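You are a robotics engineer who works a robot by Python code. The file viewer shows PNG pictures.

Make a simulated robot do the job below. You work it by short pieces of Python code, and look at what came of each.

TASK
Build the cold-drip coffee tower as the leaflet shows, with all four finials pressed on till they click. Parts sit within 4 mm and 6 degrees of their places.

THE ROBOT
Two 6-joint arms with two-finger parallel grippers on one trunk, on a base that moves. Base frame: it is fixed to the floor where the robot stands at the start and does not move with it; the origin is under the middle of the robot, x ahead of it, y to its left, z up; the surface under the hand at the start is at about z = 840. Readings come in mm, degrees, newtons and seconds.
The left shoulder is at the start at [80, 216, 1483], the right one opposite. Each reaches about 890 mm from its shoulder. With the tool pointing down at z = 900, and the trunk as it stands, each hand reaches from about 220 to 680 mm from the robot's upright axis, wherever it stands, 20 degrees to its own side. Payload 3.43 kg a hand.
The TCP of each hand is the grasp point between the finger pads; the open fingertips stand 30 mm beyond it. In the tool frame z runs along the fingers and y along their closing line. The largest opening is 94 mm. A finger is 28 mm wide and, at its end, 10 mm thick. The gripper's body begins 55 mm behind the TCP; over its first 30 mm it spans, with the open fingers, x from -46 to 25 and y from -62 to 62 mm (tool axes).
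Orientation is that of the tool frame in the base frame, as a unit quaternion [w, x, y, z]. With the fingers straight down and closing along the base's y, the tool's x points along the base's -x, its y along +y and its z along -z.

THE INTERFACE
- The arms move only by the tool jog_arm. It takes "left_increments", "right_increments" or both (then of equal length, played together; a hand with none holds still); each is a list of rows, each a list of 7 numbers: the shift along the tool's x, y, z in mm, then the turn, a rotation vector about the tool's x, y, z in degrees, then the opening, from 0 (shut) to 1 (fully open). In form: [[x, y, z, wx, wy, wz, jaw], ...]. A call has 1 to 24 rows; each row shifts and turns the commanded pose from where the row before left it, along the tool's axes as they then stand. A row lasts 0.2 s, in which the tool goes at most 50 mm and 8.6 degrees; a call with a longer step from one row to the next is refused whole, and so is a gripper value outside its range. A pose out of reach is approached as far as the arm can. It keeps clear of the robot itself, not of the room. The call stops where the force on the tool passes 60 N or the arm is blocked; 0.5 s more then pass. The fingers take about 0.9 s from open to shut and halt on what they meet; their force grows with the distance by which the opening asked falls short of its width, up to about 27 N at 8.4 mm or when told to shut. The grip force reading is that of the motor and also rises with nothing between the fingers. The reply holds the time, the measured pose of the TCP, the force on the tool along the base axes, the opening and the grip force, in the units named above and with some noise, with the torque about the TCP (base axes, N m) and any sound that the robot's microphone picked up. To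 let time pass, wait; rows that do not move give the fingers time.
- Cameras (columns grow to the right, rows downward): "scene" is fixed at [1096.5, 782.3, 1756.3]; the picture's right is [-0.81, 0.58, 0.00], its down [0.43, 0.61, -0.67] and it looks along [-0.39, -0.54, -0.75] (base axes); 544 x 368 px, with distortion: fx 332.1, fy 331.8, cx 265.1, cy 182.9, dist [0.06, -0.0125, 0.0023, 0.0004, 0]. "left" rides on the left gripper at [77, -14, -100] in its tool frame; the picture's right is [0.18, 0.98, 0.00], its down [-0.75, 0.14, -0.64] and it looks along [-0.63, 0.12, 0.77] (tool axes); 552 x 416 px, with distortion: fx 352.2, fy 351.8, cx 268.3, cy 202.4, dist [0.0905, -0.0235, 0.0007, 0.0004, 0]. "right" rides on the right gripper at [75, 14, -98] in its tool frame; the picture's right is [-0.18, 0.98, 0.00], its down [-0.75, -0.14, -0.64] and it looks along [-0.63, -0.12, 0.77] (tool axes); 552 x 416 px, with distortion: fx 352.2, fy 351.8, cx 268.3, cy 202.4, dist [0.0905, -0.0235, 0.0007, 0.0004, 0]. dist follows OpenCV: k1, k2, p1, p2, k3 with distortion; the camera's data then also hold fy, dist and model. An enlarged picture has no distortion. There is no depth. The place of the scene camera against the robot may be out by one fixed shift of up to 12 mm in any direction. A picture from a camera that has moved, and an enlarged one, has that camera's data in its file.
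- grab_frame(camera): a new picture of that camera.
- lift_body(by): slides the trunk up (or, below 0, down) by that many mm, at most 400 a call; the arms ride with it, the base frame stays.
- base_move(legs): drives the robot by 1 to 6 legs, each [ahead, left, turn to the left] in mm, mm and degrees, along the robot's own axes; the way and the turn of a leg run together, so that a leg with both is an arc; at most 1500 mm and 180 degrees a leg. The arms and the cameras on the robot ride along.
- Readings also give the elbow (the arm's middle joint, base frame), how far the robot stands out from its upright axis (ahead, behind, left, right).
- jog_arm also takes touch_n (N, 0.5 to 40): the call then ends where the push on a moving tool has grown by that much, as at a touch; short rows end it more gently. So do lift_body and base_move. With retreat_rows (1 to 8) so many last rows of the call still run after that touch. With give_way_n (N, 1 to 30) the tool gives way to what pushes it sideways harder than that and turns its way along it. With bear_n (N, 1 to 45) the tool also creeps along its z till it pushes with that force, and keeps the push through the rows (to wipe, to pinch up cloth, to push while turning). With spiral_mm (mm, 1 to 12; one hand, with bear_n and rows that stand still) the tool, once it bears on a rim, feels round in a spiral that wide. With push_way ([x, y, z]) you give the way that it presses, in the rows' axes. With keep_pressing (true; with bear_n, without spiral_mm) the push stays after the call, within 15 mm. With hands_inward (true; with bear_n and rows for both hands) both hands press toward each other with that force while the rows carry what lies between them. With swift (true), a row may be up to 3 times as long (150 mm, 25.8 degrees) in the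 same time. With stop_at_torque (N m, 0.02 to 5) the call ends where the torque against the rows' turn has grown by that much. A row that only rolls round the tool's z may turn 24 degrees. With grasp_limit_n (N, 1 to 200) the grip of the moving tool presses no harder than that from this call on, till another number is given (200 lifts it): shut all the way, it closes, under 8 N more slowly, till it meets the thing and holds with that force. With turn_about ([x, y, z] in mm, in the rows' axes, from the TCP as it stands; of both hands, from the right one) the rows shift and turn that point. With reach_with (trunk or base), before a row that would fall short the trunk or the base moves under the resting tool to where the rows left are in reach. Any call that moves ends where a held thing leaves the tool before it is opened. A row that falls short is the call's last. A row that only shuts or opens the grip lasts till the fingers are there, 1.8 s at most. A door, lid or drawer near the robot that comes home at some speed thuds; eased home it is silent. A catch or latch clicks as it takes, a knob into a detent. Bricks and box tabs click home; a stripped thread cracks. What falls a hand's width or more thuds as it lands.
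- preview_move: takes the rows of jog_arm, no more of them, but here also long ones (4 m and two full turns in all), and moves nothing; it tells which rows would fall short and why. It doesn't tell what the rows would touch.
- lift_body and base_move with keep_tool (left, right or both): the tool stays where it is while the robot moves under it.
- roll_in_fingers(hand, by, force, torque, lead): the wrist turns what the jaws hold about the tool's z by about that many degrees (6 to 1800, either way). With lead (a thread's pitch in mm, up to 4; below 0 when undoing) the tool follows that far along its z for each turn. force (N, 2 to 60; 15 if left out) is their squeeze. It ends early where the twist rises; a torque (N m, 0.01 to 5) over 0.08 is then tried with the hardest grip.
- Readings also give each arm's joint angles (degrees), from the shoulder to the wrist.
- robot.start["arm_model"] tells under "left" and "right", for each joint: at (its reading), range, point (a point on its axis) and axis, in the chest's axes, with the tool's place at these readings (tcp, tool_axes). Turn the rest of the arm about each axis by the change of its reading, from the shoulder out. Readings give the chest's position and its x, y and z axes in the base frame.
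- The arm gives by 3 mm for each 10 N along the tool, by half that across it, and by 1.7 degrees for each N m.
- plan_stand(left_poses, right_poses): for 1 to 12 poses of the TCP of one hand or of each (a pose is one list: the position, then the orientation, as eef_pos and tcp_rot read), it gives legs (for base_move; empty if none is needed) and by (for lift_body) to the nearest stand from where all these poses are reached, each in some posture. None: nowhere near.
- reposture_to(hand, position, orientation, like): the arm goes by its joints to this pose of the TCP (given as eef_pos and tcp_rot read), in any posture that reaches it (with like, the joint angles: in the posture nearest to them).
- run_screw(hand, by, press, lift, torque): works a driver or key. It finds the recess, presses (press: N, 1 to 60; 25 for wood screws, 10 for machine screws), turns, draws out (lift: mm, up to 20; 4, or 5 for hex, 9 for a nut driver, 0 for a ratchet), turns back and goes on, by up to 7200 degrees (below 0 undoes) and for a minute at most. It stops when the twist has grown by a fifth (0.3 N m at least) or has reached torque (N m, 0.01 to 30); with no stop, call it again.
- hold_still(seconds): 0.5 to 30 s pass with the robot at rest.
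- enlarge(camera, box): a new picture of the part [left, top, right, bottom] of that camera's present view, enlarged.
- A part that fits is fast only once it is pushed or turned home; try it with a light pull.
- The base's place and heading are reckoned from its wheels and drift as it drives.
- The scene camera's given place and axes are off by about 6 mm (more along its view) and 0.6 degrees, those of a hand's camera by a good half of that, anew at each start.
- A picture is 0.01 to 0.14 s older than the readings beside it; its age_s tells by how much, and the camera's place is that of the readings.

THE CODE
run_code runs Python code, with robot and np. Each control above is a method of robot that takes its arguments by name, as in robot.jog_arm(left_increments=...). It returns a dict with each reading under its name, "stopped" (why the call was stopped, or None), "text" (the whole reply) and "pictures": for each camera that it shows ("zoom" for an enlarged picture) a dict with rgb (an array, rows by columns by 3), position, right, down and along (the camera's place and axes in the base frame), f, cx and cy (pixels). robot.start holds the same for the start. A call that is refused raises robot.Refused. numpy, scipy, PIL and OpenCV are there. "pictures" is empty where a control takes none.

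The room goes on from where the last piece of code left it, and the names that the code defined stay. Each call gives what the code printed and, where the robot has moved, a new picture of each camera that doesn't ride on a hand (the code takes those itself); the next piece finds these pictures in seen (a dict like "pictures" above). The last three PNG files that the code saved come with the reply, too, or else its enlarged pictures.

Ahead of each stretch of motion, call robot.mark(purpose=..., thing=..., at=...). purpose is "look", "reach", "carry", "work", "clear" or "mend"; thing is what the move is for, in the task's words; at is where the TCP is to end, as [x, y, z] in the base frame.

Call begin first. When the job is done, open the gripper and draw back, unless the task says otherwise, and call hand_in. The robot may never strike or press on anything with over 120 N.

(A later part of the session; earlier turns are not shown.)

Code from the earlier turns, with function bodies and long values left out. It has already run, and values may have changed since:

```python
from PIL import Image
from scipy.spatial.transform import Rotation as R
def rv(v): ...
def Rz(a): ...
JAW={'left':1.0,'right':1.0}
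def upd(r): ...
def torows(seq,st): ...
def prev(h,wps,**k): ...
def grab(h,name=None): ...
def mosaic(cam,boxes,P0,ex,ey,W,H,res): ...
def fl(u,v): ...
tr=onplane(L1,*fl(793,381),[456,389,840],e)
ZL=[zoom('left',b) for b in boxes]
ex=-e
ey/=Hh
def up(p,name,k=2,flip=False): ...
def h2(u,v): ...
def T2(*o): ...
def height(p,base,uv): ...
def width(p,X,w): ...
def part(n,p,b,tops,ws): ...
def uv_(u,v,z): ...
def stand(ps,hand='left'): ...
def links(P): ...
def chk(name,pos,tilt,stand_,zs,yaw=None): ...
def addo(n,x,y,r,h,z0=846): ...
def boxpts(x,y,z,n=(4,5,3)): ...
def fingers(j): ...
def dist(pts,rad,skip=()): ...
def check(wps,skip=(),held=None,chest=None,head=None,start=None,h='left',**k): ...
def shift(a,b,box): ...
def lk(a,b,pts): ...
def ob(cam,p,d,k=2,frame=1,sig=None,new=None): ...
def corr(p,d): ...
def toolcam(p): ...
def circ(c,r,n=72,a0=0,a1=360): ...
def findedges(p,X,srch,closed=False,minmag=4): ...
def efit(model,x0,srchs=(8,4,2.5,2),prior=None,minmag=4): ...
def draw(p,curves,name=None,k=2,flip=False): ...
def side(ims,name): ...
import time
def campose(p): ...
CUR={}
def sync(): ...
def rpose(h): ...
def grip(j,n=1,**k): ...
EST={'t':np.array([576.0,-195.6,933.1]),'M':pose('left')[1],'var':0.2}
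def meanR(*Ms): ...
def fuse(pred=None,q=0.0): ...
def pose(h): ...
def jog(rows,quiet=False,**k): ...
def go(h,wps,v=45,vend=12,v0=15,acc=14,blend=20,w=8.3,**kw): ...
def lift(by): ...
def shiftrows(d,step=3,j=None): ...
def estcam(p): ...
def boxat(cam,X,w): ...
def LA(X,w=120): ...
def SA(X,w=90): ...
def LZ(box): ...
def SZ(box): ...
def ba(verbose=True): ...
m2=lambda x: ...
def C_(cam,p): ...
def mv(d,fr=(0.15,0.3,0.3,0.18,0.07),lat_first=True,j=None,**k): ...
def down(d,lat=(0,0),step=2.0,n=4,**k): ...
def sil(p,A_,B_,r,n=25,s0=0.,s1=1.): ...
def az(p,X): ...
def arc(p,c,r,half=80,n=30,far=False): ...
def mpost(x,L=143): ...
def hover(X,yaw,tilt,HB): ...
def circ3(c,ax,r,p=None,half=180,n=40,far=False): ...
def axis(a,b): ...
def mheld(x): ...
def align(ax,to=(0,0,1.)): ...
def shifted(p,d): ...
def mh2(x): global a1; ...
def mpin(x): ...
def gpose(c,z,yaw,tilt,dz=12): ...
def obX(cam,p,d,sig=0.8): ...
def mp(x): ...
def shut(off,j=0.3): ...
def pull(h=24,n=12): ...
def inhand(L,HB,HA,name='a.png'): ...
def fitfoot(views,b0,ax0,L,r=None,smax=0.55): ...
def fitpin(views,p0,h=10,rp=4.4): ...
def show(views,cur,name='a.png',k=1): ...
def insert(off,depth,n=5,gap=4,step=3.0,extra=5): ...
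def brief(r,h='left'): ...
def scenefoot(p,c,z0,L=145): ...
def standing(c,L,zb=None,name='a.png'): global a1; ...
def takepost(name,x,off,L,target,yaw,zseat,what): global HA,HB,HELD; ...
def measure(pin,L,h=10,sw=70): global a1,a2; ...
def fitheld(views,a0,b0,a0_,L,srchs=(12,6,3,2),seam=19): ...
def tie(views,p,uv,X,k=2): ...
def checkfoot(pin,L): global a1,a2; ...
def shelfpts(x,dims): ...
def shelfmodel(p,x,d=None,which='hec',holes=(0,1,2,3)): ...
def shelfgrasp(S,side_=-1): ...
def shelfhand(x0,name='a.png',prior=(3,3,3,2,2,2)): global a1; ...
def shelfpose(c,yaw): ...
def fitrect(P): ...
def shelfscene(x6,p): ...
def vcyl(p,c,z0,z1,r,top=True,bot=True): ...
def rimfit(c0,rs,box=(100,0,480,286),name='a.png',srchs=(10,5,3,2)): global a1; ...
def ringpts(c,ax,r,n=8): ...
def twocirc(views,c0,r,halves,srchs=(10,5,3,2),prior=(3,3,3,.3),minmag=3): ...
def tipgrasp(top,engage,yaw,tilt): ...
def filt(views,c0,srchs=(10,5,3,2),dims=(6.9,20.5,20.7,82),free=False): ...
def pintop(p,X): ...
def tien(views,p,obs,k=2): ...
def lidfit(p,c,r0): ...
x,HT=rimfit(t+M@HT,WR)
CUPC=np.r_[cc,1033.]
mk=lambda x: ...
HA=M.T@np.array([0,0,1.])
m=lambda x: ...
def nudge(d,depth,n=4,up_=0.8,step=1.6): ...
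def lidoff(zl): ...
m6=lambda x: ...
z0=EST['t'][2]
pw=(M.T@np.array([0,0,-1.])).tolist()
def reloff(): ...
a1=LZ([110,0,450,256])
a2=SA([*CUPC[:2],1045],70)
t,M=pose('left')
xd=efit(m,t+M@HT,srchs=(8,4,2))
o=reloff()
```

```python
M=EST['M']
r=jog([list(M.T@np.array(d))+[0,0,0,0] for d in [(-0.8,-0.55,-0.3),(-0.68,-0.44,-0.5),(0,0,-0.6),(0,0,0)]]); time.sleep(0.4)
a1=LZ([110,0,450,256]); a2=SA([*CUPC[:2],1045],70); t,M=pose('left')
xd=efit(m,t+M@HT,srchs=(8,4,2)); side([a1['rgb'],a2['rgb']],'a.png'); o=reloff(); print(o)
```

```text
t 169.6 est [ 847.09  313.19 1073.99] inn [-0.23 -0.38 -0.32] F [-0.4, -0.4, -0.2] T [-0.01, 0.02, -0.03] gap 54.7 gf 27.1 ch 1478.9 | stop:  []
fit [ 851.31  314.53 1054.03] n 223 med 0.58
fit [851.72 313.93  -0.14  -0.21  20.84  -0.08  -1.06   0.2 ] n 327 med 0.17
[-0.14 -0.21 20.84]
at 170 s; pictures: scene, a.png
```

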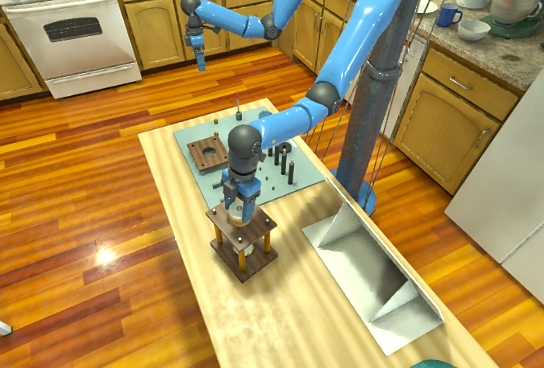

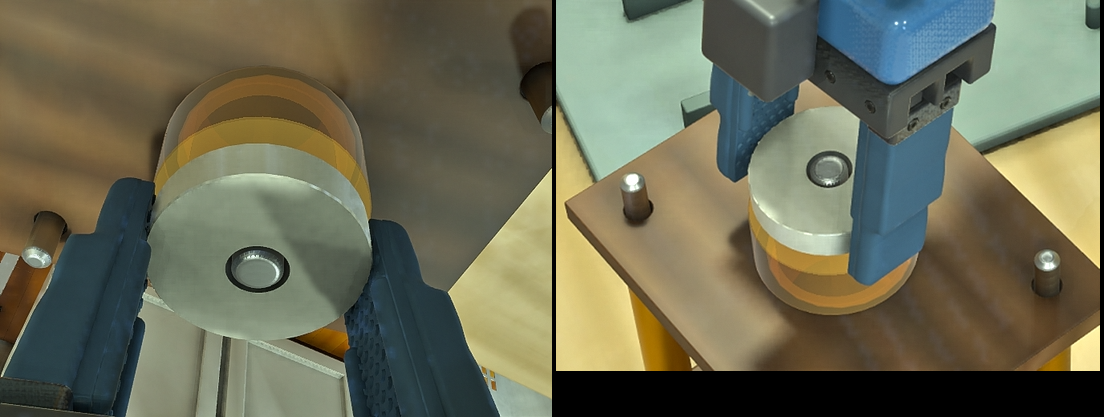

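```python
robot.mark(purpose='carry',thing='white lid',at=(EST['t']-[0,0,9]).tolist())
M=EST['M']; z0=EST['t'][2]
r=jog([list(M.T@np.array(d))+[0,0,0,0] for d in [(0.13,0.18,-0.4),(0,0,-0.8),(0,0,-1),(0,0,-1.5)]+[(0,0,-2)]*5],touch_n=5); print(z0-EST['t'][2])
a1=LZ([110,0,450,256]); a2=SA([*CUPC[:2],1045],70); t,M=pose('left')
xd=efit(m,t+M@HT,srchs=(8,4,2)); side([a1['rgb'],a2['rgb']],'a.png')
```

```text
t 171.3 est [ 848.72  312.6  1071.37] inn None F [-0.2, -0.5, 1.1] T [-0.02, 0.02, 0.01] gap 54.7 gf 27.2 ch 1478.8 | stop: stopped in row 6 (left hand): the force on the tool changed by as much as was asked []
2.6185485771343338
fit [ 852.68  313.55 1051.85] n 225 med 0.6
at 171 s; pictures: scene, a.png
```

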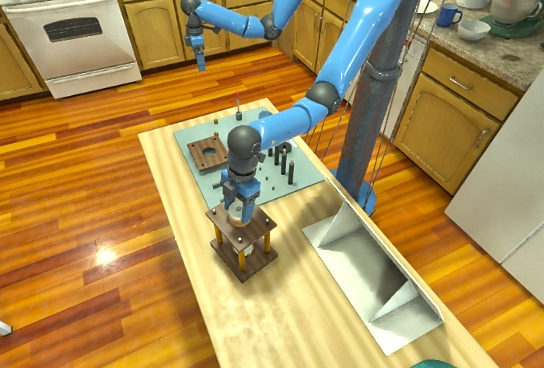

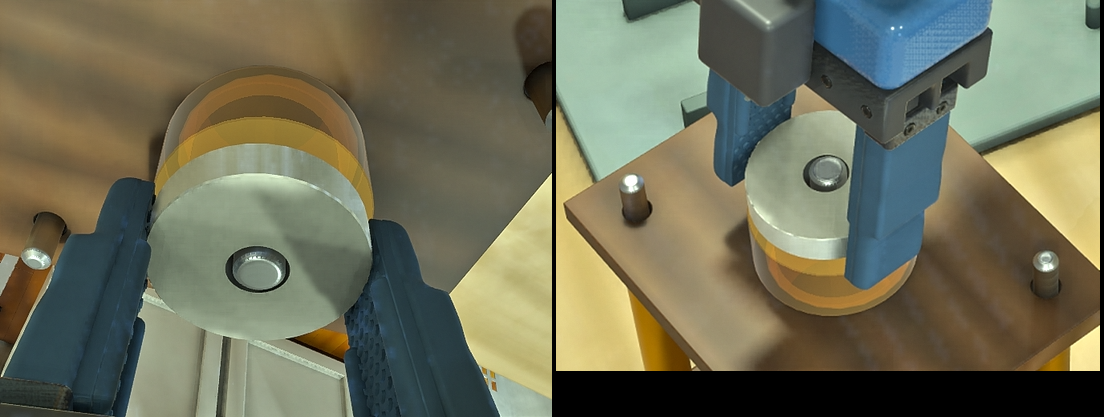

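```python
o=reloff(); print(o)
a4=SA([*xd[:2],1030],50); im=np.clip((a4['rgb'].astype(float)-40)*1.6,0,255).astype(np.uint8); Image.fromarray(im).resize((1088,742),Image.BICUBIC).save('a.png')
im=mosaic('left',ZL,tr-ex*445-ey*10+ex*272+ey*225,ex,ey,56,56,16); Image.fromarray(im).save('b.png')
```

```text
fit [852.22 313.98   0.77  -0.28  19.47  -0.29  -0.5    1.45] n 327 med 0.19
[ 0.77 -0.28 19.47]
at 171 s; pictures: a.png, b.png
```

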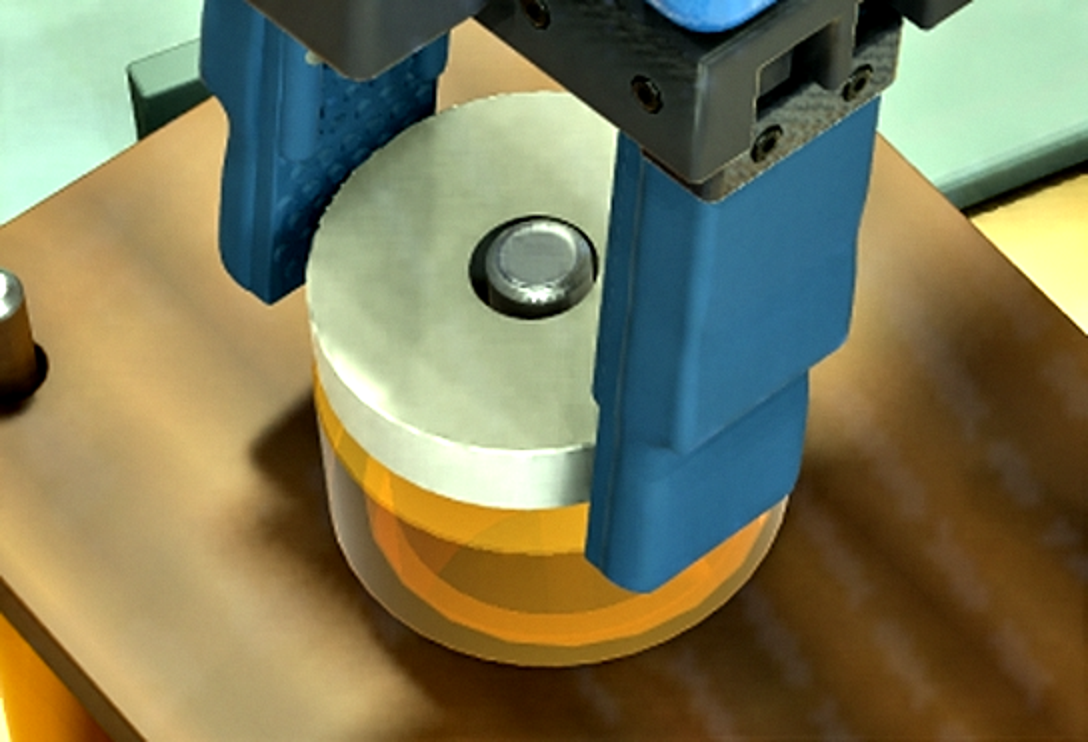

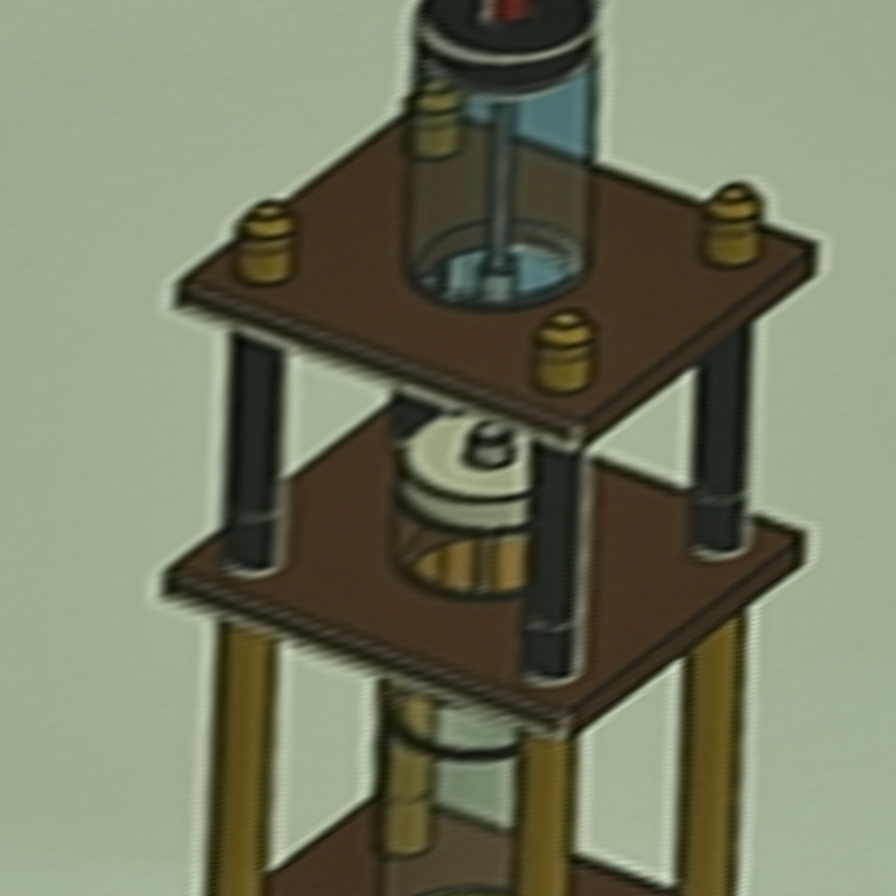

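```python
t,M=pose('left'); fw=np.array([np.cos(np.radians(12)),np.sin(np.radians(12)),0]); lt=np.array([-fw[1],fw[0],0])
PB=HT-HA*19.47; Pb=t+M@PB          # spigot's foot, now on the rim
CC=Pb-np.array([0.77,-0.28,0])     # bore centre in the hand's own estimate
def lidp(f,z,tilt,l=0): 
    Mt=rv(-lt*tilt)@M0_; return CC+fw*f+lt*l+[0,0,z]-Mt@PB,Mt,0.0
M0_=M.copy(); print((rv(-lt*5)@(-fw))[2])
robot.mark(purpose='mend',thing='white lid',at=(t-[0,0,7.5]).tolist())
seq=[lidp(0.75,1.8,0.5,-0.3),lidp(0.8,3.2,2,-0.2),lidp(0.8,3.6,4,0),lidp(0.8,3.2,5.3,0),lidp(0.8,2.6,5.3,0)]
r=jog(torows(seq,(t,M))); time.sleep(0.4)
a1=LZ([110,0,450,256]); a2=SA([*CUPC[:2],1045],70); t,M=pose('left')
def reloff2(zl=19.47,rr=29.45,zc=1032.9,lr=(27.9,27.7,7.9),th=12):
    ax=EST['M']@HA; findedges(a1,circ(xd,8),2)
    def mm(x):
        p1=shifted(a1,x[5:8]); c=np.array([x[0],x[1],zc]); A_=axis(*x[8:10]); l=c+x[2:5]+A_*zl
        def sa(c_,r_,a0,a1_,n=40):
            X=circ([0,0,0],r_,n,a0,a1_)@align([0,0,1.],A_).T+c_; return (a2,X)
        return [arc(p1,c,rr,55,50),(a2,circ(c,rr,40,-5,65)),circ3(l-A_*th,A_,lr[0],p1,55,50),sa(l-A_*th,lr[0],-5,65),circ3(l,A_,lr[2],p1),sa(l,lr[2],0,359),circ3(l,A_,lr[1],p1,50,30,far=True),sa(l,lr[1],240,330)]
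    b=EST['t']+EST['M']@PB
    x0=[*CUPC[:2],*(b-CC),*(np.r_[CUPC[:2],zc]-CC),np.degrees(np.arctan2(ax[0],ax[2])),np.degrees(np.arctan2(ax[1],ax[2]))]
    x=efit(mm,x0,srchs=(10,6,3,2,1.5),prior=[3,3,3,3,3,1,1,1,1,1]); c=mm(x)
    side([draw(a1,[X+0 - x[5:8] for p,X in c if p is not a2],k=1),draw(a2,[X for p,X in c if p is a2],k=1)],'a.png'); return x[2:5],x[8:10]
o,tl=reloff2(); print(o,tl)
```

```text
-0.08715574274765818
t 172.7 est [ 844.84  312.47 1073.86] inn [-0.61  0.36  0.98] F [0.0, -1.4, 0.3] T [0.01, 0.0, 0.01] gap 54.7 gf 26.7 ch 1478.9 | stop:  []
fit [851.66 313.92  -0.44   0.13   1.79  -1.53  -0.83   0.03  -4.88  -1.3 ] n 333 med 0.18
[-0.44  0.13  1.79] [-4.88 -1.3 ]
at 173 s; pictures: scene, a.png
```

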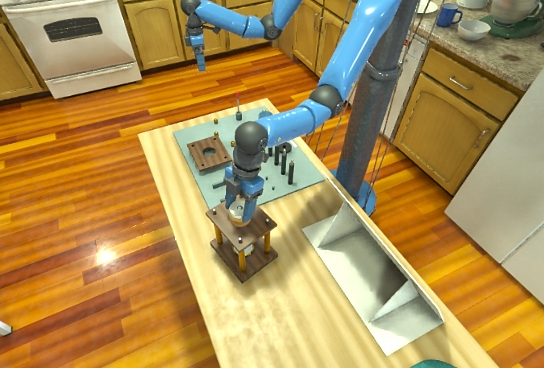

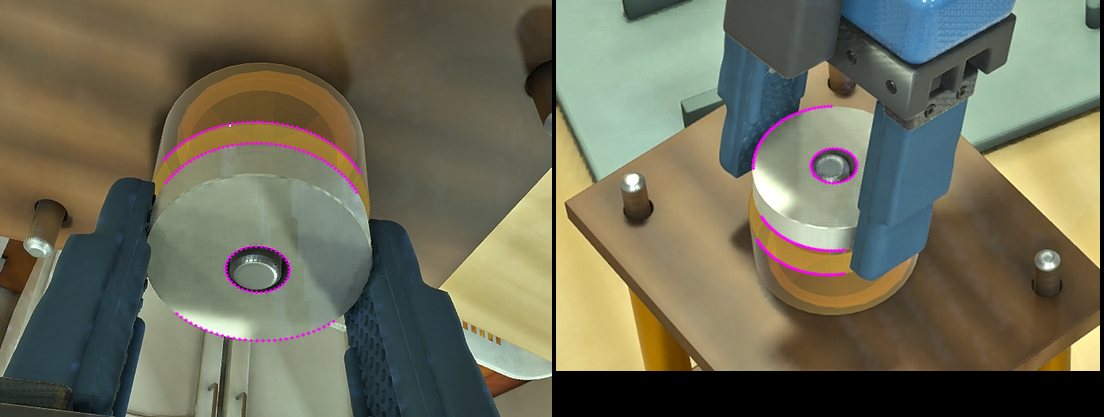

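```python
t,M=pose('left'); CC=t+M@PB-o
seq=[lidp(0.3,2.1,5.3),lidp(0.9,2.0,5.3),lidp(0.9,1.2,5.3),lidp(0.8,0.5,5.3),lidp(0.0,0.4,5.3),lidp(-0.9,0.3,5.3),lidp(-1.3,-0.3,5.3),lidp(-1.3,-1.3,5.0),lidp(-1.2,-2.5,4.0),lidp(-1.0,-3.6,2.6),lidp(-0.7,-4.8,1.3),lidp(-0.4,-6.2,0.7),lidp(-0.3,-7.8,0.7),lidp(-0.3,-9.4,0.7),lidp(-0.3,-11,0.7)]
seq=[(p,N,j) for p,N,j in seq]
r=jog(torows(seq,(t,M)),touch_n=6); time.sleep(0.3)
a1=LZ([110,0,450,256]); a2=SA([*CUPC[:2],1045],70)
o,tl=reloff2(); print(o,tl)
```

```text
t 175.2 est [ 844.02  313.34 1071.9 ] inn None F [0.1, -0.4, 2.4] T [0.0, -0.02, 0.0] gap 54.7 gf 26.9 ch 1478.8 | stop: stopped in row 10 (left hand): the force on the tool changed by as much as was asked []
fit [850.54 313.81   0.     0.11   0.52  -0.7   -1.6    0.79  -3.94  -1.09] n 333 med 0.21
[0.   0.11 0.52] [-3.94 -1.09]
at 175 s; pictures: scene, a.png
```

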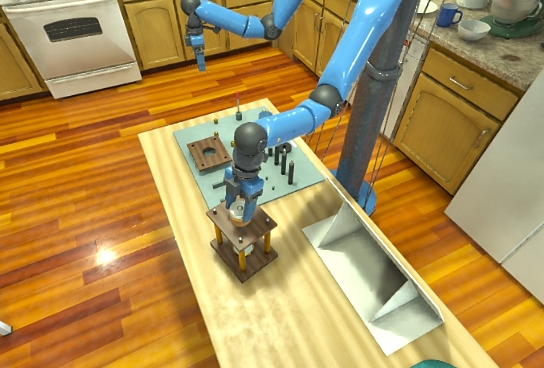

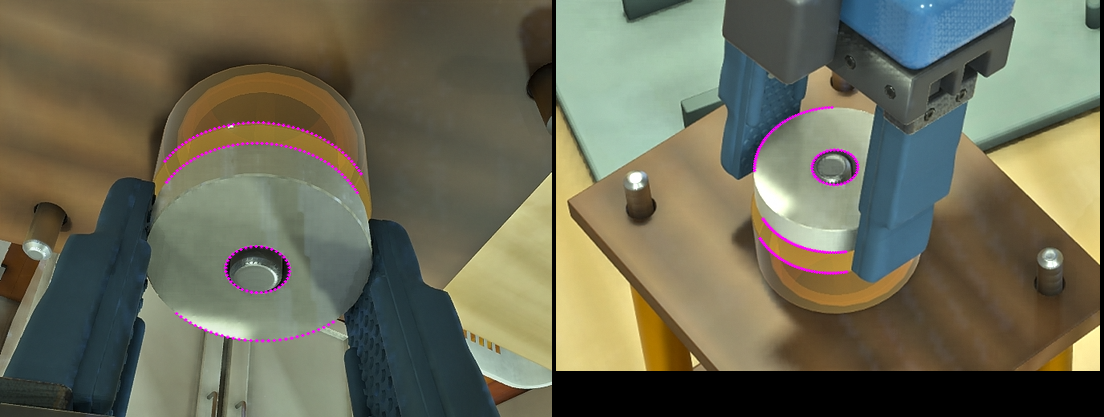

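```python
t,M=pose('left'); Pb=t+M@PB; ax=M@HA; print(ax)
seq=[]
for i in range(1,13):
    lev=R.from_rotvec(R.from_matrix(align(axis(*tl))).as_rotvec()*min(0.6,i*0.1)).as_matrix()
    Mt=lev@M@rv(HA*(-2.2*i)); seq.append((Pb-Mt@PB,Mt,0.0))
robot.mark(purpose='work',thing='white lid',at=(t-[0,0,7.5]).tolist())
z0=Pb[2]; r=jog(torows(seq,(t,M)),bear_n=4,push_way=(-HA).tolist()); t,M=pose('left'); print(z0-(t+M@PB)[2])
a1=LZ([110,0,450,256]); a2=SA([*CUPC[:2],1045],70); side([a1['rgb'],a2['rgb']],'a.png')
```

```text
[-0.07 -0.01  1.  ]
t 178.0 est [ 844.16  314.51 1071.98] inn None F [-0.3, -1.0, 2.7] T [0.04, 0.05, 0.05] gap 54.7 gf 27.4 ch 1478.8 | stop:  []
0.23555033393017766
at 178 s; pictures: scene, a.png
```

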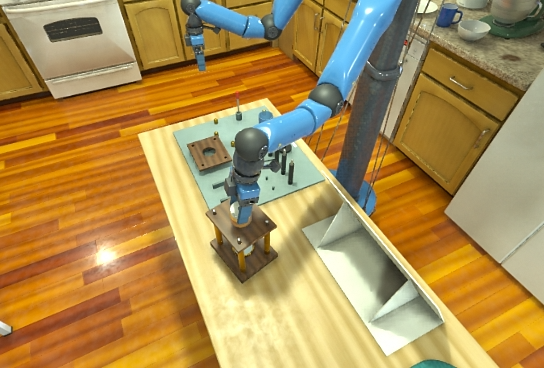

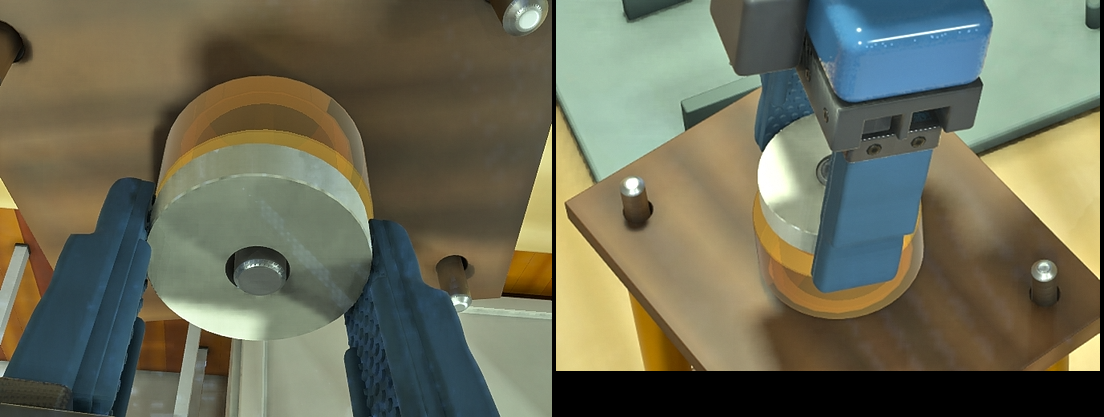

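```python
def reloff3(zl=19.3,rr=29.45,zc=1032.9,lr=(27.9,27.7,7.9),th=12,sarc=(-50,10)):
    ax=EST['M']@HA; findedges(a1,circ(xd,8),2); b=EST['t']+EST['M']@PB
    def mm(x):
        p1=shifted(a1,x[5:8]); c=np.array([x[0],x[1],zc]); A_=axis(*x[8:10]); l=c+x[2:5]+A_*zl
        def sa(c_,r_,a0,a1_,n=40):
            X=circ([0,0,0],r_,n,a0,a1_)@align([0,0,1.],A_).T+c_; return (a2,X)
        return [arc(p1,c,rr,55,50),arc(p1,c-[0,0,24.7],rr,55,50),(a2,circ(c,rr,40,*sarc)),arc(a2,c-[0,0,24.7],rr,70,40),circ3(l-A_*th,A_,lr[0],p1,55,50),sa(l-A_*th,lr[0],*sarc),circ3(l,A_,lr[2],p1,90),circ3(l,A_,lr[1],p1,50,30,far=True),sa(l,lr[1],-70,10)]
    x0=[*CUPC[:2],*(b-np.r_[CUPC[:2],zc]),0,0,0,np.degrees(np.arctan2(ax[0],ax[2])),np.degrees(np.arctan2(ax[1],ax[2]))]
    x=efit(mm,x0,srchs=(12,8,5,3,2,1.5),prior=[3,3,3,3,3,1.5,1.5,1,1,1]); c=mm(x)
    side([draw(a1,[X+0 - x[5:8] for p,X in c if p is not a2],k=2),draw(a2,[X for p,X in c if p is a2],k=2)],'a.png'); return x[2:5],x[8:10]
o,tl=reloff3(); print(o,tl,EST['M']@HA)
```

```text
fit [851.42 315.95  -2.13  -0.77  -0.11  -0.73   1.07   0.52  -1.44  -0.24] n 380 med 0.2
[-2.13 -0.77 -0.11] [-1.44 -0.24] [-0.03 -0.01  1.  ]
at 178 s; pictures: none, as the robot has not moved
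```

View /workdir/runs/start0/a.png

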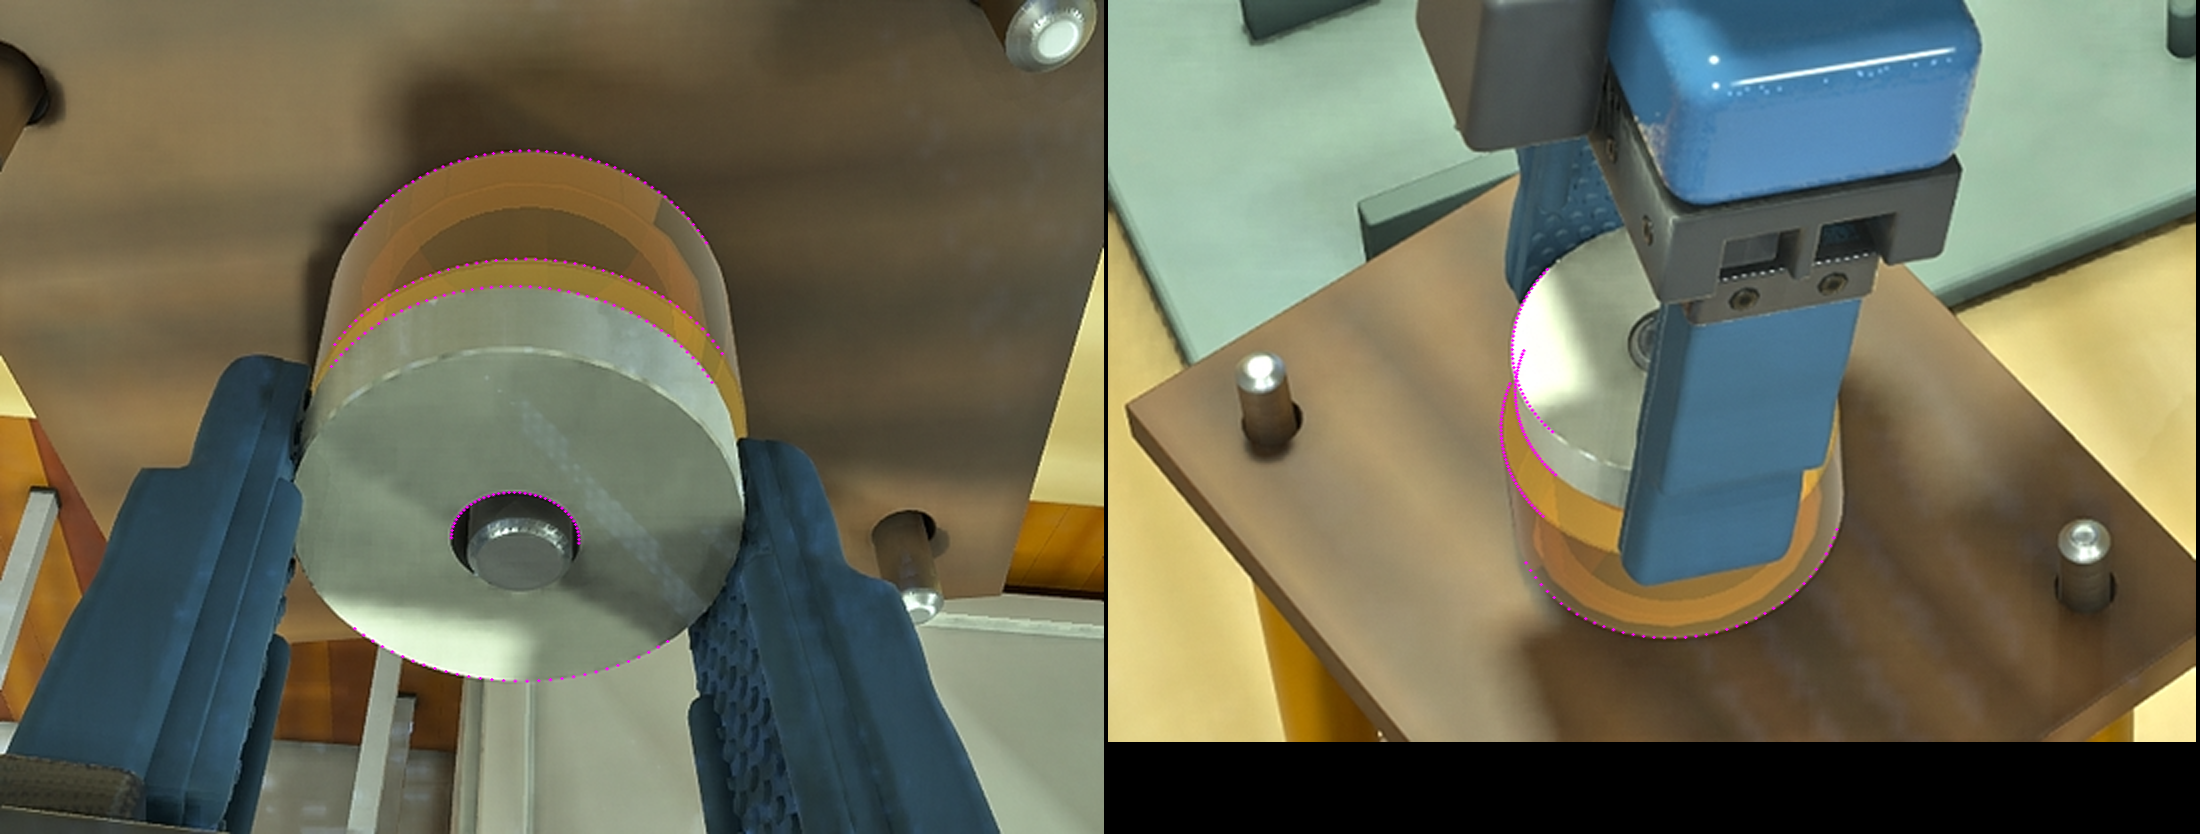

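```python
a3=SA([490,110,850],60); 
P0=tr-ex*445-ey*10
i1=mosaic('left',ZL,P0+ex*158+ey*127,ex,ey,26,22,24); i2=mosaic('left',ZL,P0+ex*237+ey*218,ex,ey,26,22,24); i3=mosaic('left',ZL,P0+ex*128+ey*160,ex,ey,30,26,20)
side([i1,i2,i3],'b.png'); up(a3,'a.png')
```

```text
at 178 s; pictures: b.png, a.png
```

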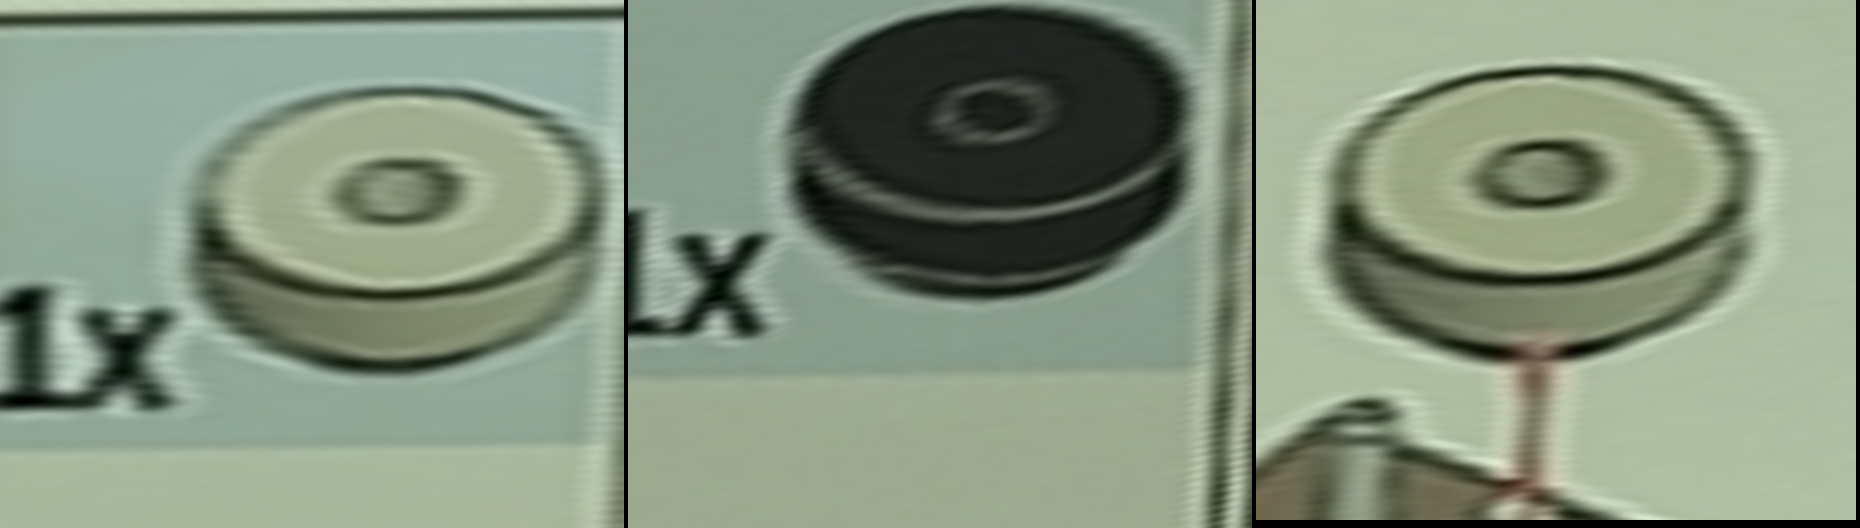

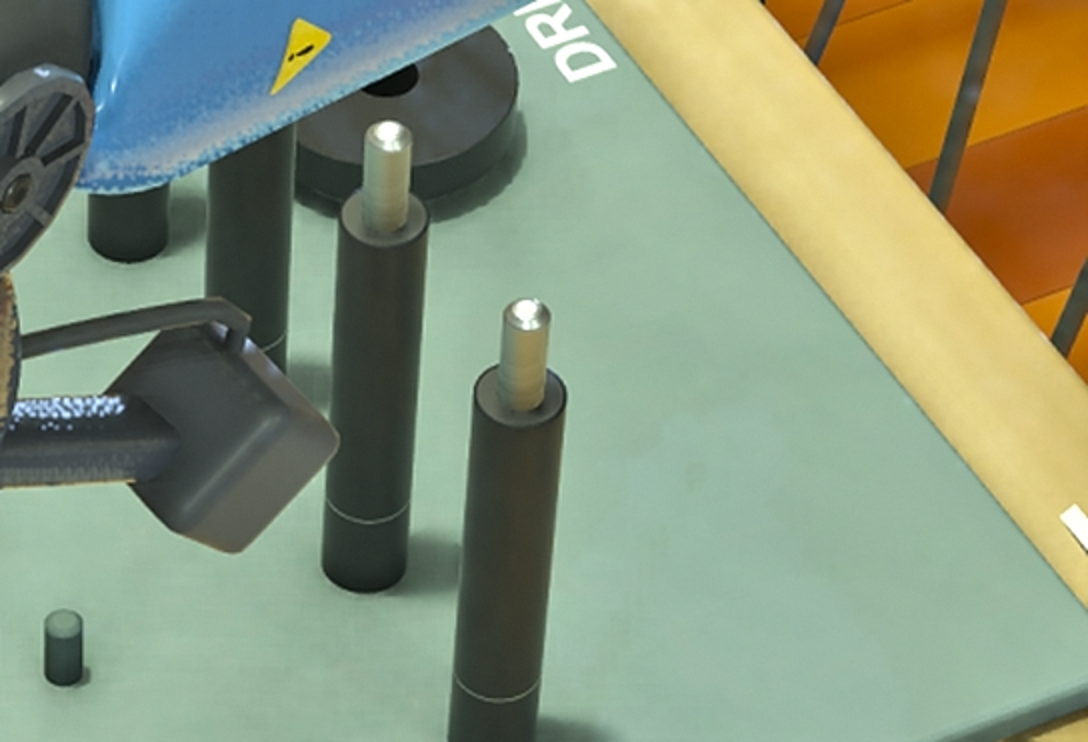

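```python
t,M=pose('left'); PB=HT-HA*19.3; CC=t+M@PB-o
print('yaw now',np.degrees(np.arctan2(-M[1,0],-M[0,0])))
Mlev=align(axis(*tl))@M
def lidq(f,z,tilt,dyaw,l=0):
    Mt=rv(-lt*tilt)@Rz(dyaw)@Mlev; return CC+fw*f+lt*l+[0,0,z]-Mt@PB,Mt,0.0
DY=48.5-np.degrees(np.arctan2(-Mlev[1,0],-Mlev[0,0])); print(DY)
CC=CC+[0,-1.2,2.2]   # the frame springs back, and the arm's push is let off
f0,l0=o@fw,o@lt+1.2
seq=[lidq(f0,1.5,1.5,0,l0),lidq(f0*.6,3.5,1.5,1,l0*.5)]+[lidq(0.5,4,1.5+4*s,DY*s) for s in (0.08,0.2,0.33,0.46,0.59,0.72,0.84,0.94,1)]+[lidq(1.0,3.4,5.5,DY)]
robot.mark(purpose='mend',thing='white lid',at=(t-[0,0,7.5]).tolist())
r=jog(torows(seq,(t,M))); fuse(); time.sleep(0.5)
def look():
    global a1,a2
    a1=LZ([110,0,450,256]); a2=SA([*CUPC[:2],1045],70)
look(); o,tl=reloff3(sarc=(10,110)); print(o,tl,o@fw,o@lt)
```

```text
yaw now -14.657115402034563
63.04498816570478
t 180.8 est [ 846.99  309.06 1075.99] inn [ 0.48 -0.23 -2.62] F [-0.1, -0.1, -0.9] T [0.01, 0.03, -0.02] gap 54.7 gf 27.3 ch 1478.1 | stop:  []
fit [850.02 315.3    4.77  -5.89   4.03   1.31  -4.03   1.34  -5.22  -0.82] n 388 med 0.2
[ 4.77 -5.89  4.03] [-5.22 -0.82] 3.436892715635404 -6.751272560459764
at 181 s; pictures: scene
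```

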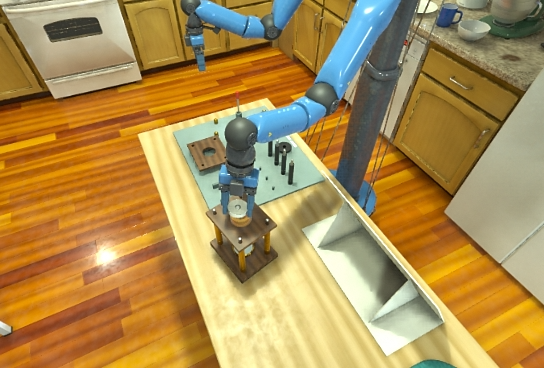

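```python
up(a1,'b.png'); up(a2,'c.png'); print(rpose('left')[0],CUR['pose'][0],seq[-1][0],np.degrees(R.from_matrix(EST['M']@seq[-1][1].T).as_rotvec()))
```

```text
[ 847.7  308.6 1074.2] [ 846.75  309.3  1075.21] [ 846.75  309.18 1077.32] [-0.25 -0.07 -0.23]
at 181 s; pictures: b.png, c.png
```

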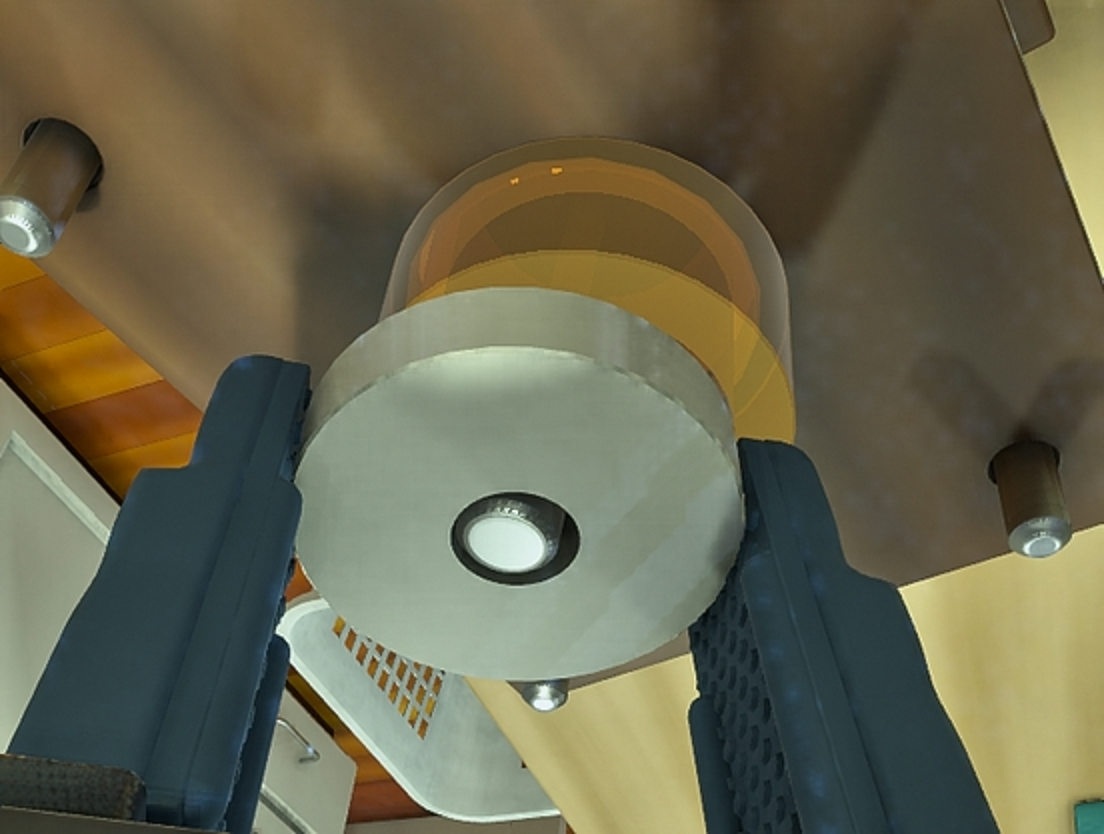

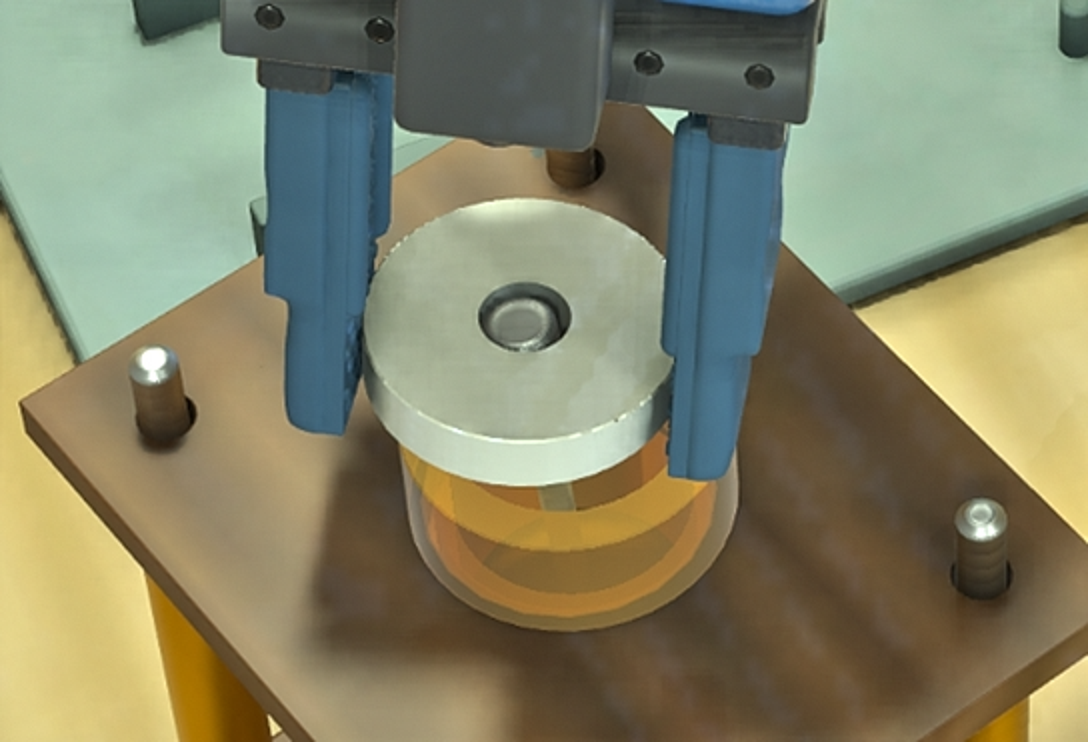

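```python
def slide(d,n=None,pause=1):
    d=np.array(d,float); n=n or max(2,int(np.ceil(np.linalg.norm(d)/1.6))); M=EST['M']
    r=jog([list(M.T@d/n)+[0,0,0,JAW['left']]]*n+[[0,0,0,0,0,0,JAW['left']]]*pause); time.sleep(0.4); return r
HSH=np.array([1.31,-4.03,1.34])
def reloff4(prev,zl=19.3,rr=29.45,zc=1032.9,lr=(27.9,27.7,7.9),th=12):
    findedges(a1,circ(xd,8),2)
    def mm(x):
        p1=shifted(a1,x[5:8]); c=np.array([x[0],x[1],zc]); A_=axis(*x[8:10]); l=c+x[2:5]+A_*zl
        def sa(c_,r_,a0,a1_,n=40): return (a2,circ([0,0,0],r_,n,a0,a1_)@align([0,0,1.],A_).T+c_)
        return [arc(p1,c,rr,55,50),arc(p1,c-[0,0,24.7],rr,70,50),(a2,circ(c,rr,40,10,105)),arc(a2,c-[0,0,24.7],rr,70,40),circ3(l-A_*th,A_,lr[0],p1,55,50),sa(l-A_*th,lr[0],0,110),circ3(l,A_,lr[2],p1,180),sa(l,lr[2],0,359),circ3(l,A_,lr[1],p1,50,30,far=True),sa(l,lr[1],190,290)]
    x=efit(mm,prev,srchs=(12,8,5,3,2,1.5),prior=[3,3,3,3,3,1.5,1.5,1,1,1]); c=mm(x)
    side([draw(a1,[X+0 - x[5:8] for p,X in c if p is not a2],k=1),draw(a2,[X for p,X in c if p is a2],k=1)],'a.png')
    print('fw %.2f lt %.2f z %.2f'%(x[2:5]@fw,x[2:5]@lt,x[4])); return x
d=fw*1.2-o*[1,1,0]+[0,0,-0.6]
r=slide(d); look(); X=reloff4([850.8,314.8,*(o+d),*HSH,*tl])
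```

```text
t 182.0 est [ 843.24  315.03 1074.85] inn [-0.77 -0.12  1.48] F [0.4, 0.1, 0.3] T [0.04, -0.01, -0.01] gap 54.7 gf 26.6 ch 1478.1 | stop:  []
fit [850.21 315.28   1.38   0.59   3.68   1.86  -3.78   0.96  -5.41  -0.94] n 426 med 0.2
fw 1.48 lt 0.29 z 3.68
at 182 s; pictures: scene, a.png
```

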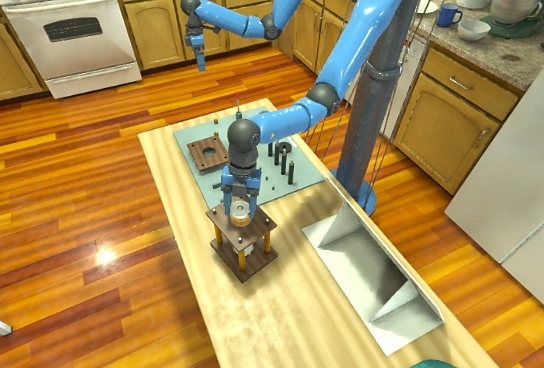

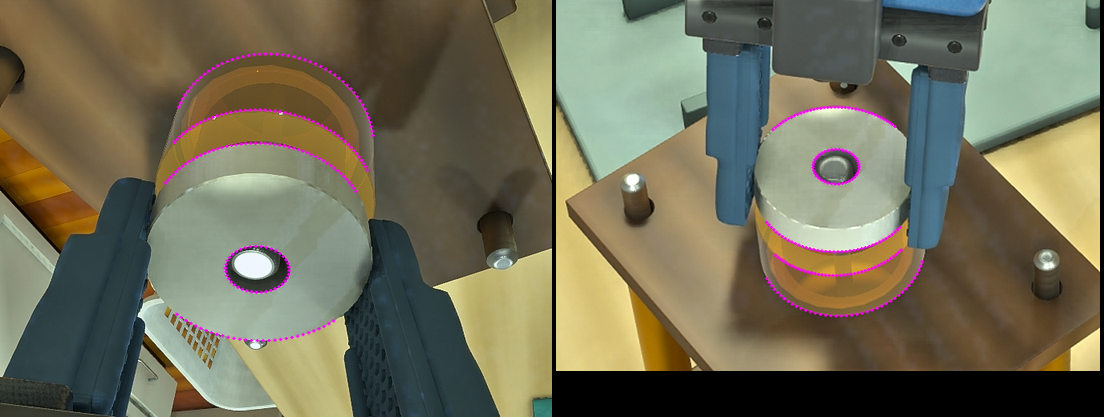

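```python
d=-lt*0.3-fw*0.1+[0,0,-2.9]; r=slide(d,n=3,pause=2); look(); X=reloff4(X+np.r_[0,0,d,np.zeros(5)])
```

```text
t 183.1 est [ 843.68  314.84 1072.72] inn [1.39 0.35 2.26] F [0.2, 0.2, 2.2] T [0.06, 0.05, -0.03] gap 54.7 gf 27.1 ch 1478.1 | stop:  ['left_mean force: [0.12, 0.08, 2.3]']
fit [849.98 315.34   1.56   0.57   2.26   1.52  -3.55   1.59  -5.36  -1.  ] n 427 med 0.19
fw 1.65 lt 0.23 z 2.26
at 183 s; pictures: scene, a.png
```

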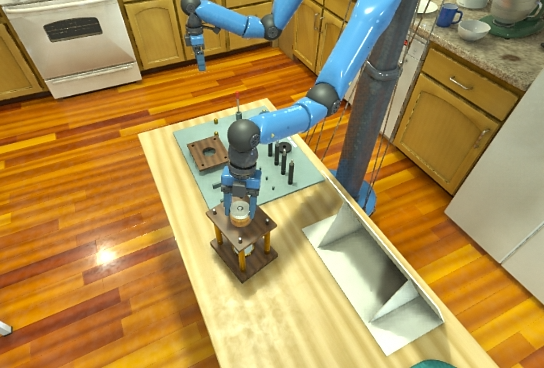

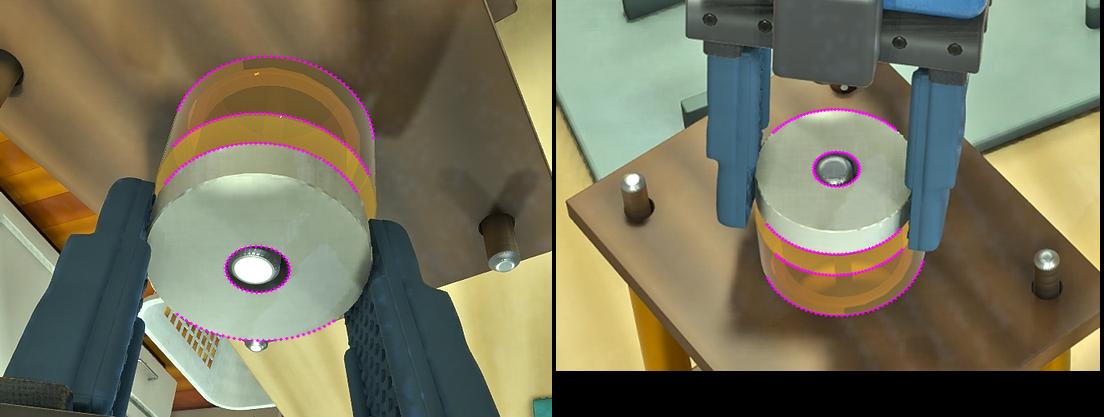

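```python
t,M=pose('left'); tt=t+X[5:8]; a4=SA([*CUPC[:2],1045],50)
cur=[tt+np.array([[x_,s*27.4,z_] for x_ in np.linspace(-13,13,14)])@M.T for s in (1,-1) for z_ in (30,38)]+[tt+np.array([[-13,s*27.4,z_] for z_ in np.linspace(-20,30,11)])@M.T for s in (1,-1)]
draw(a4,cur,'a.png',k=2); draw(shifted(a1,X[5:8]),cur,'b.png',k=2)
```

```text
at 183 s; pictures: a.png, b.png
```

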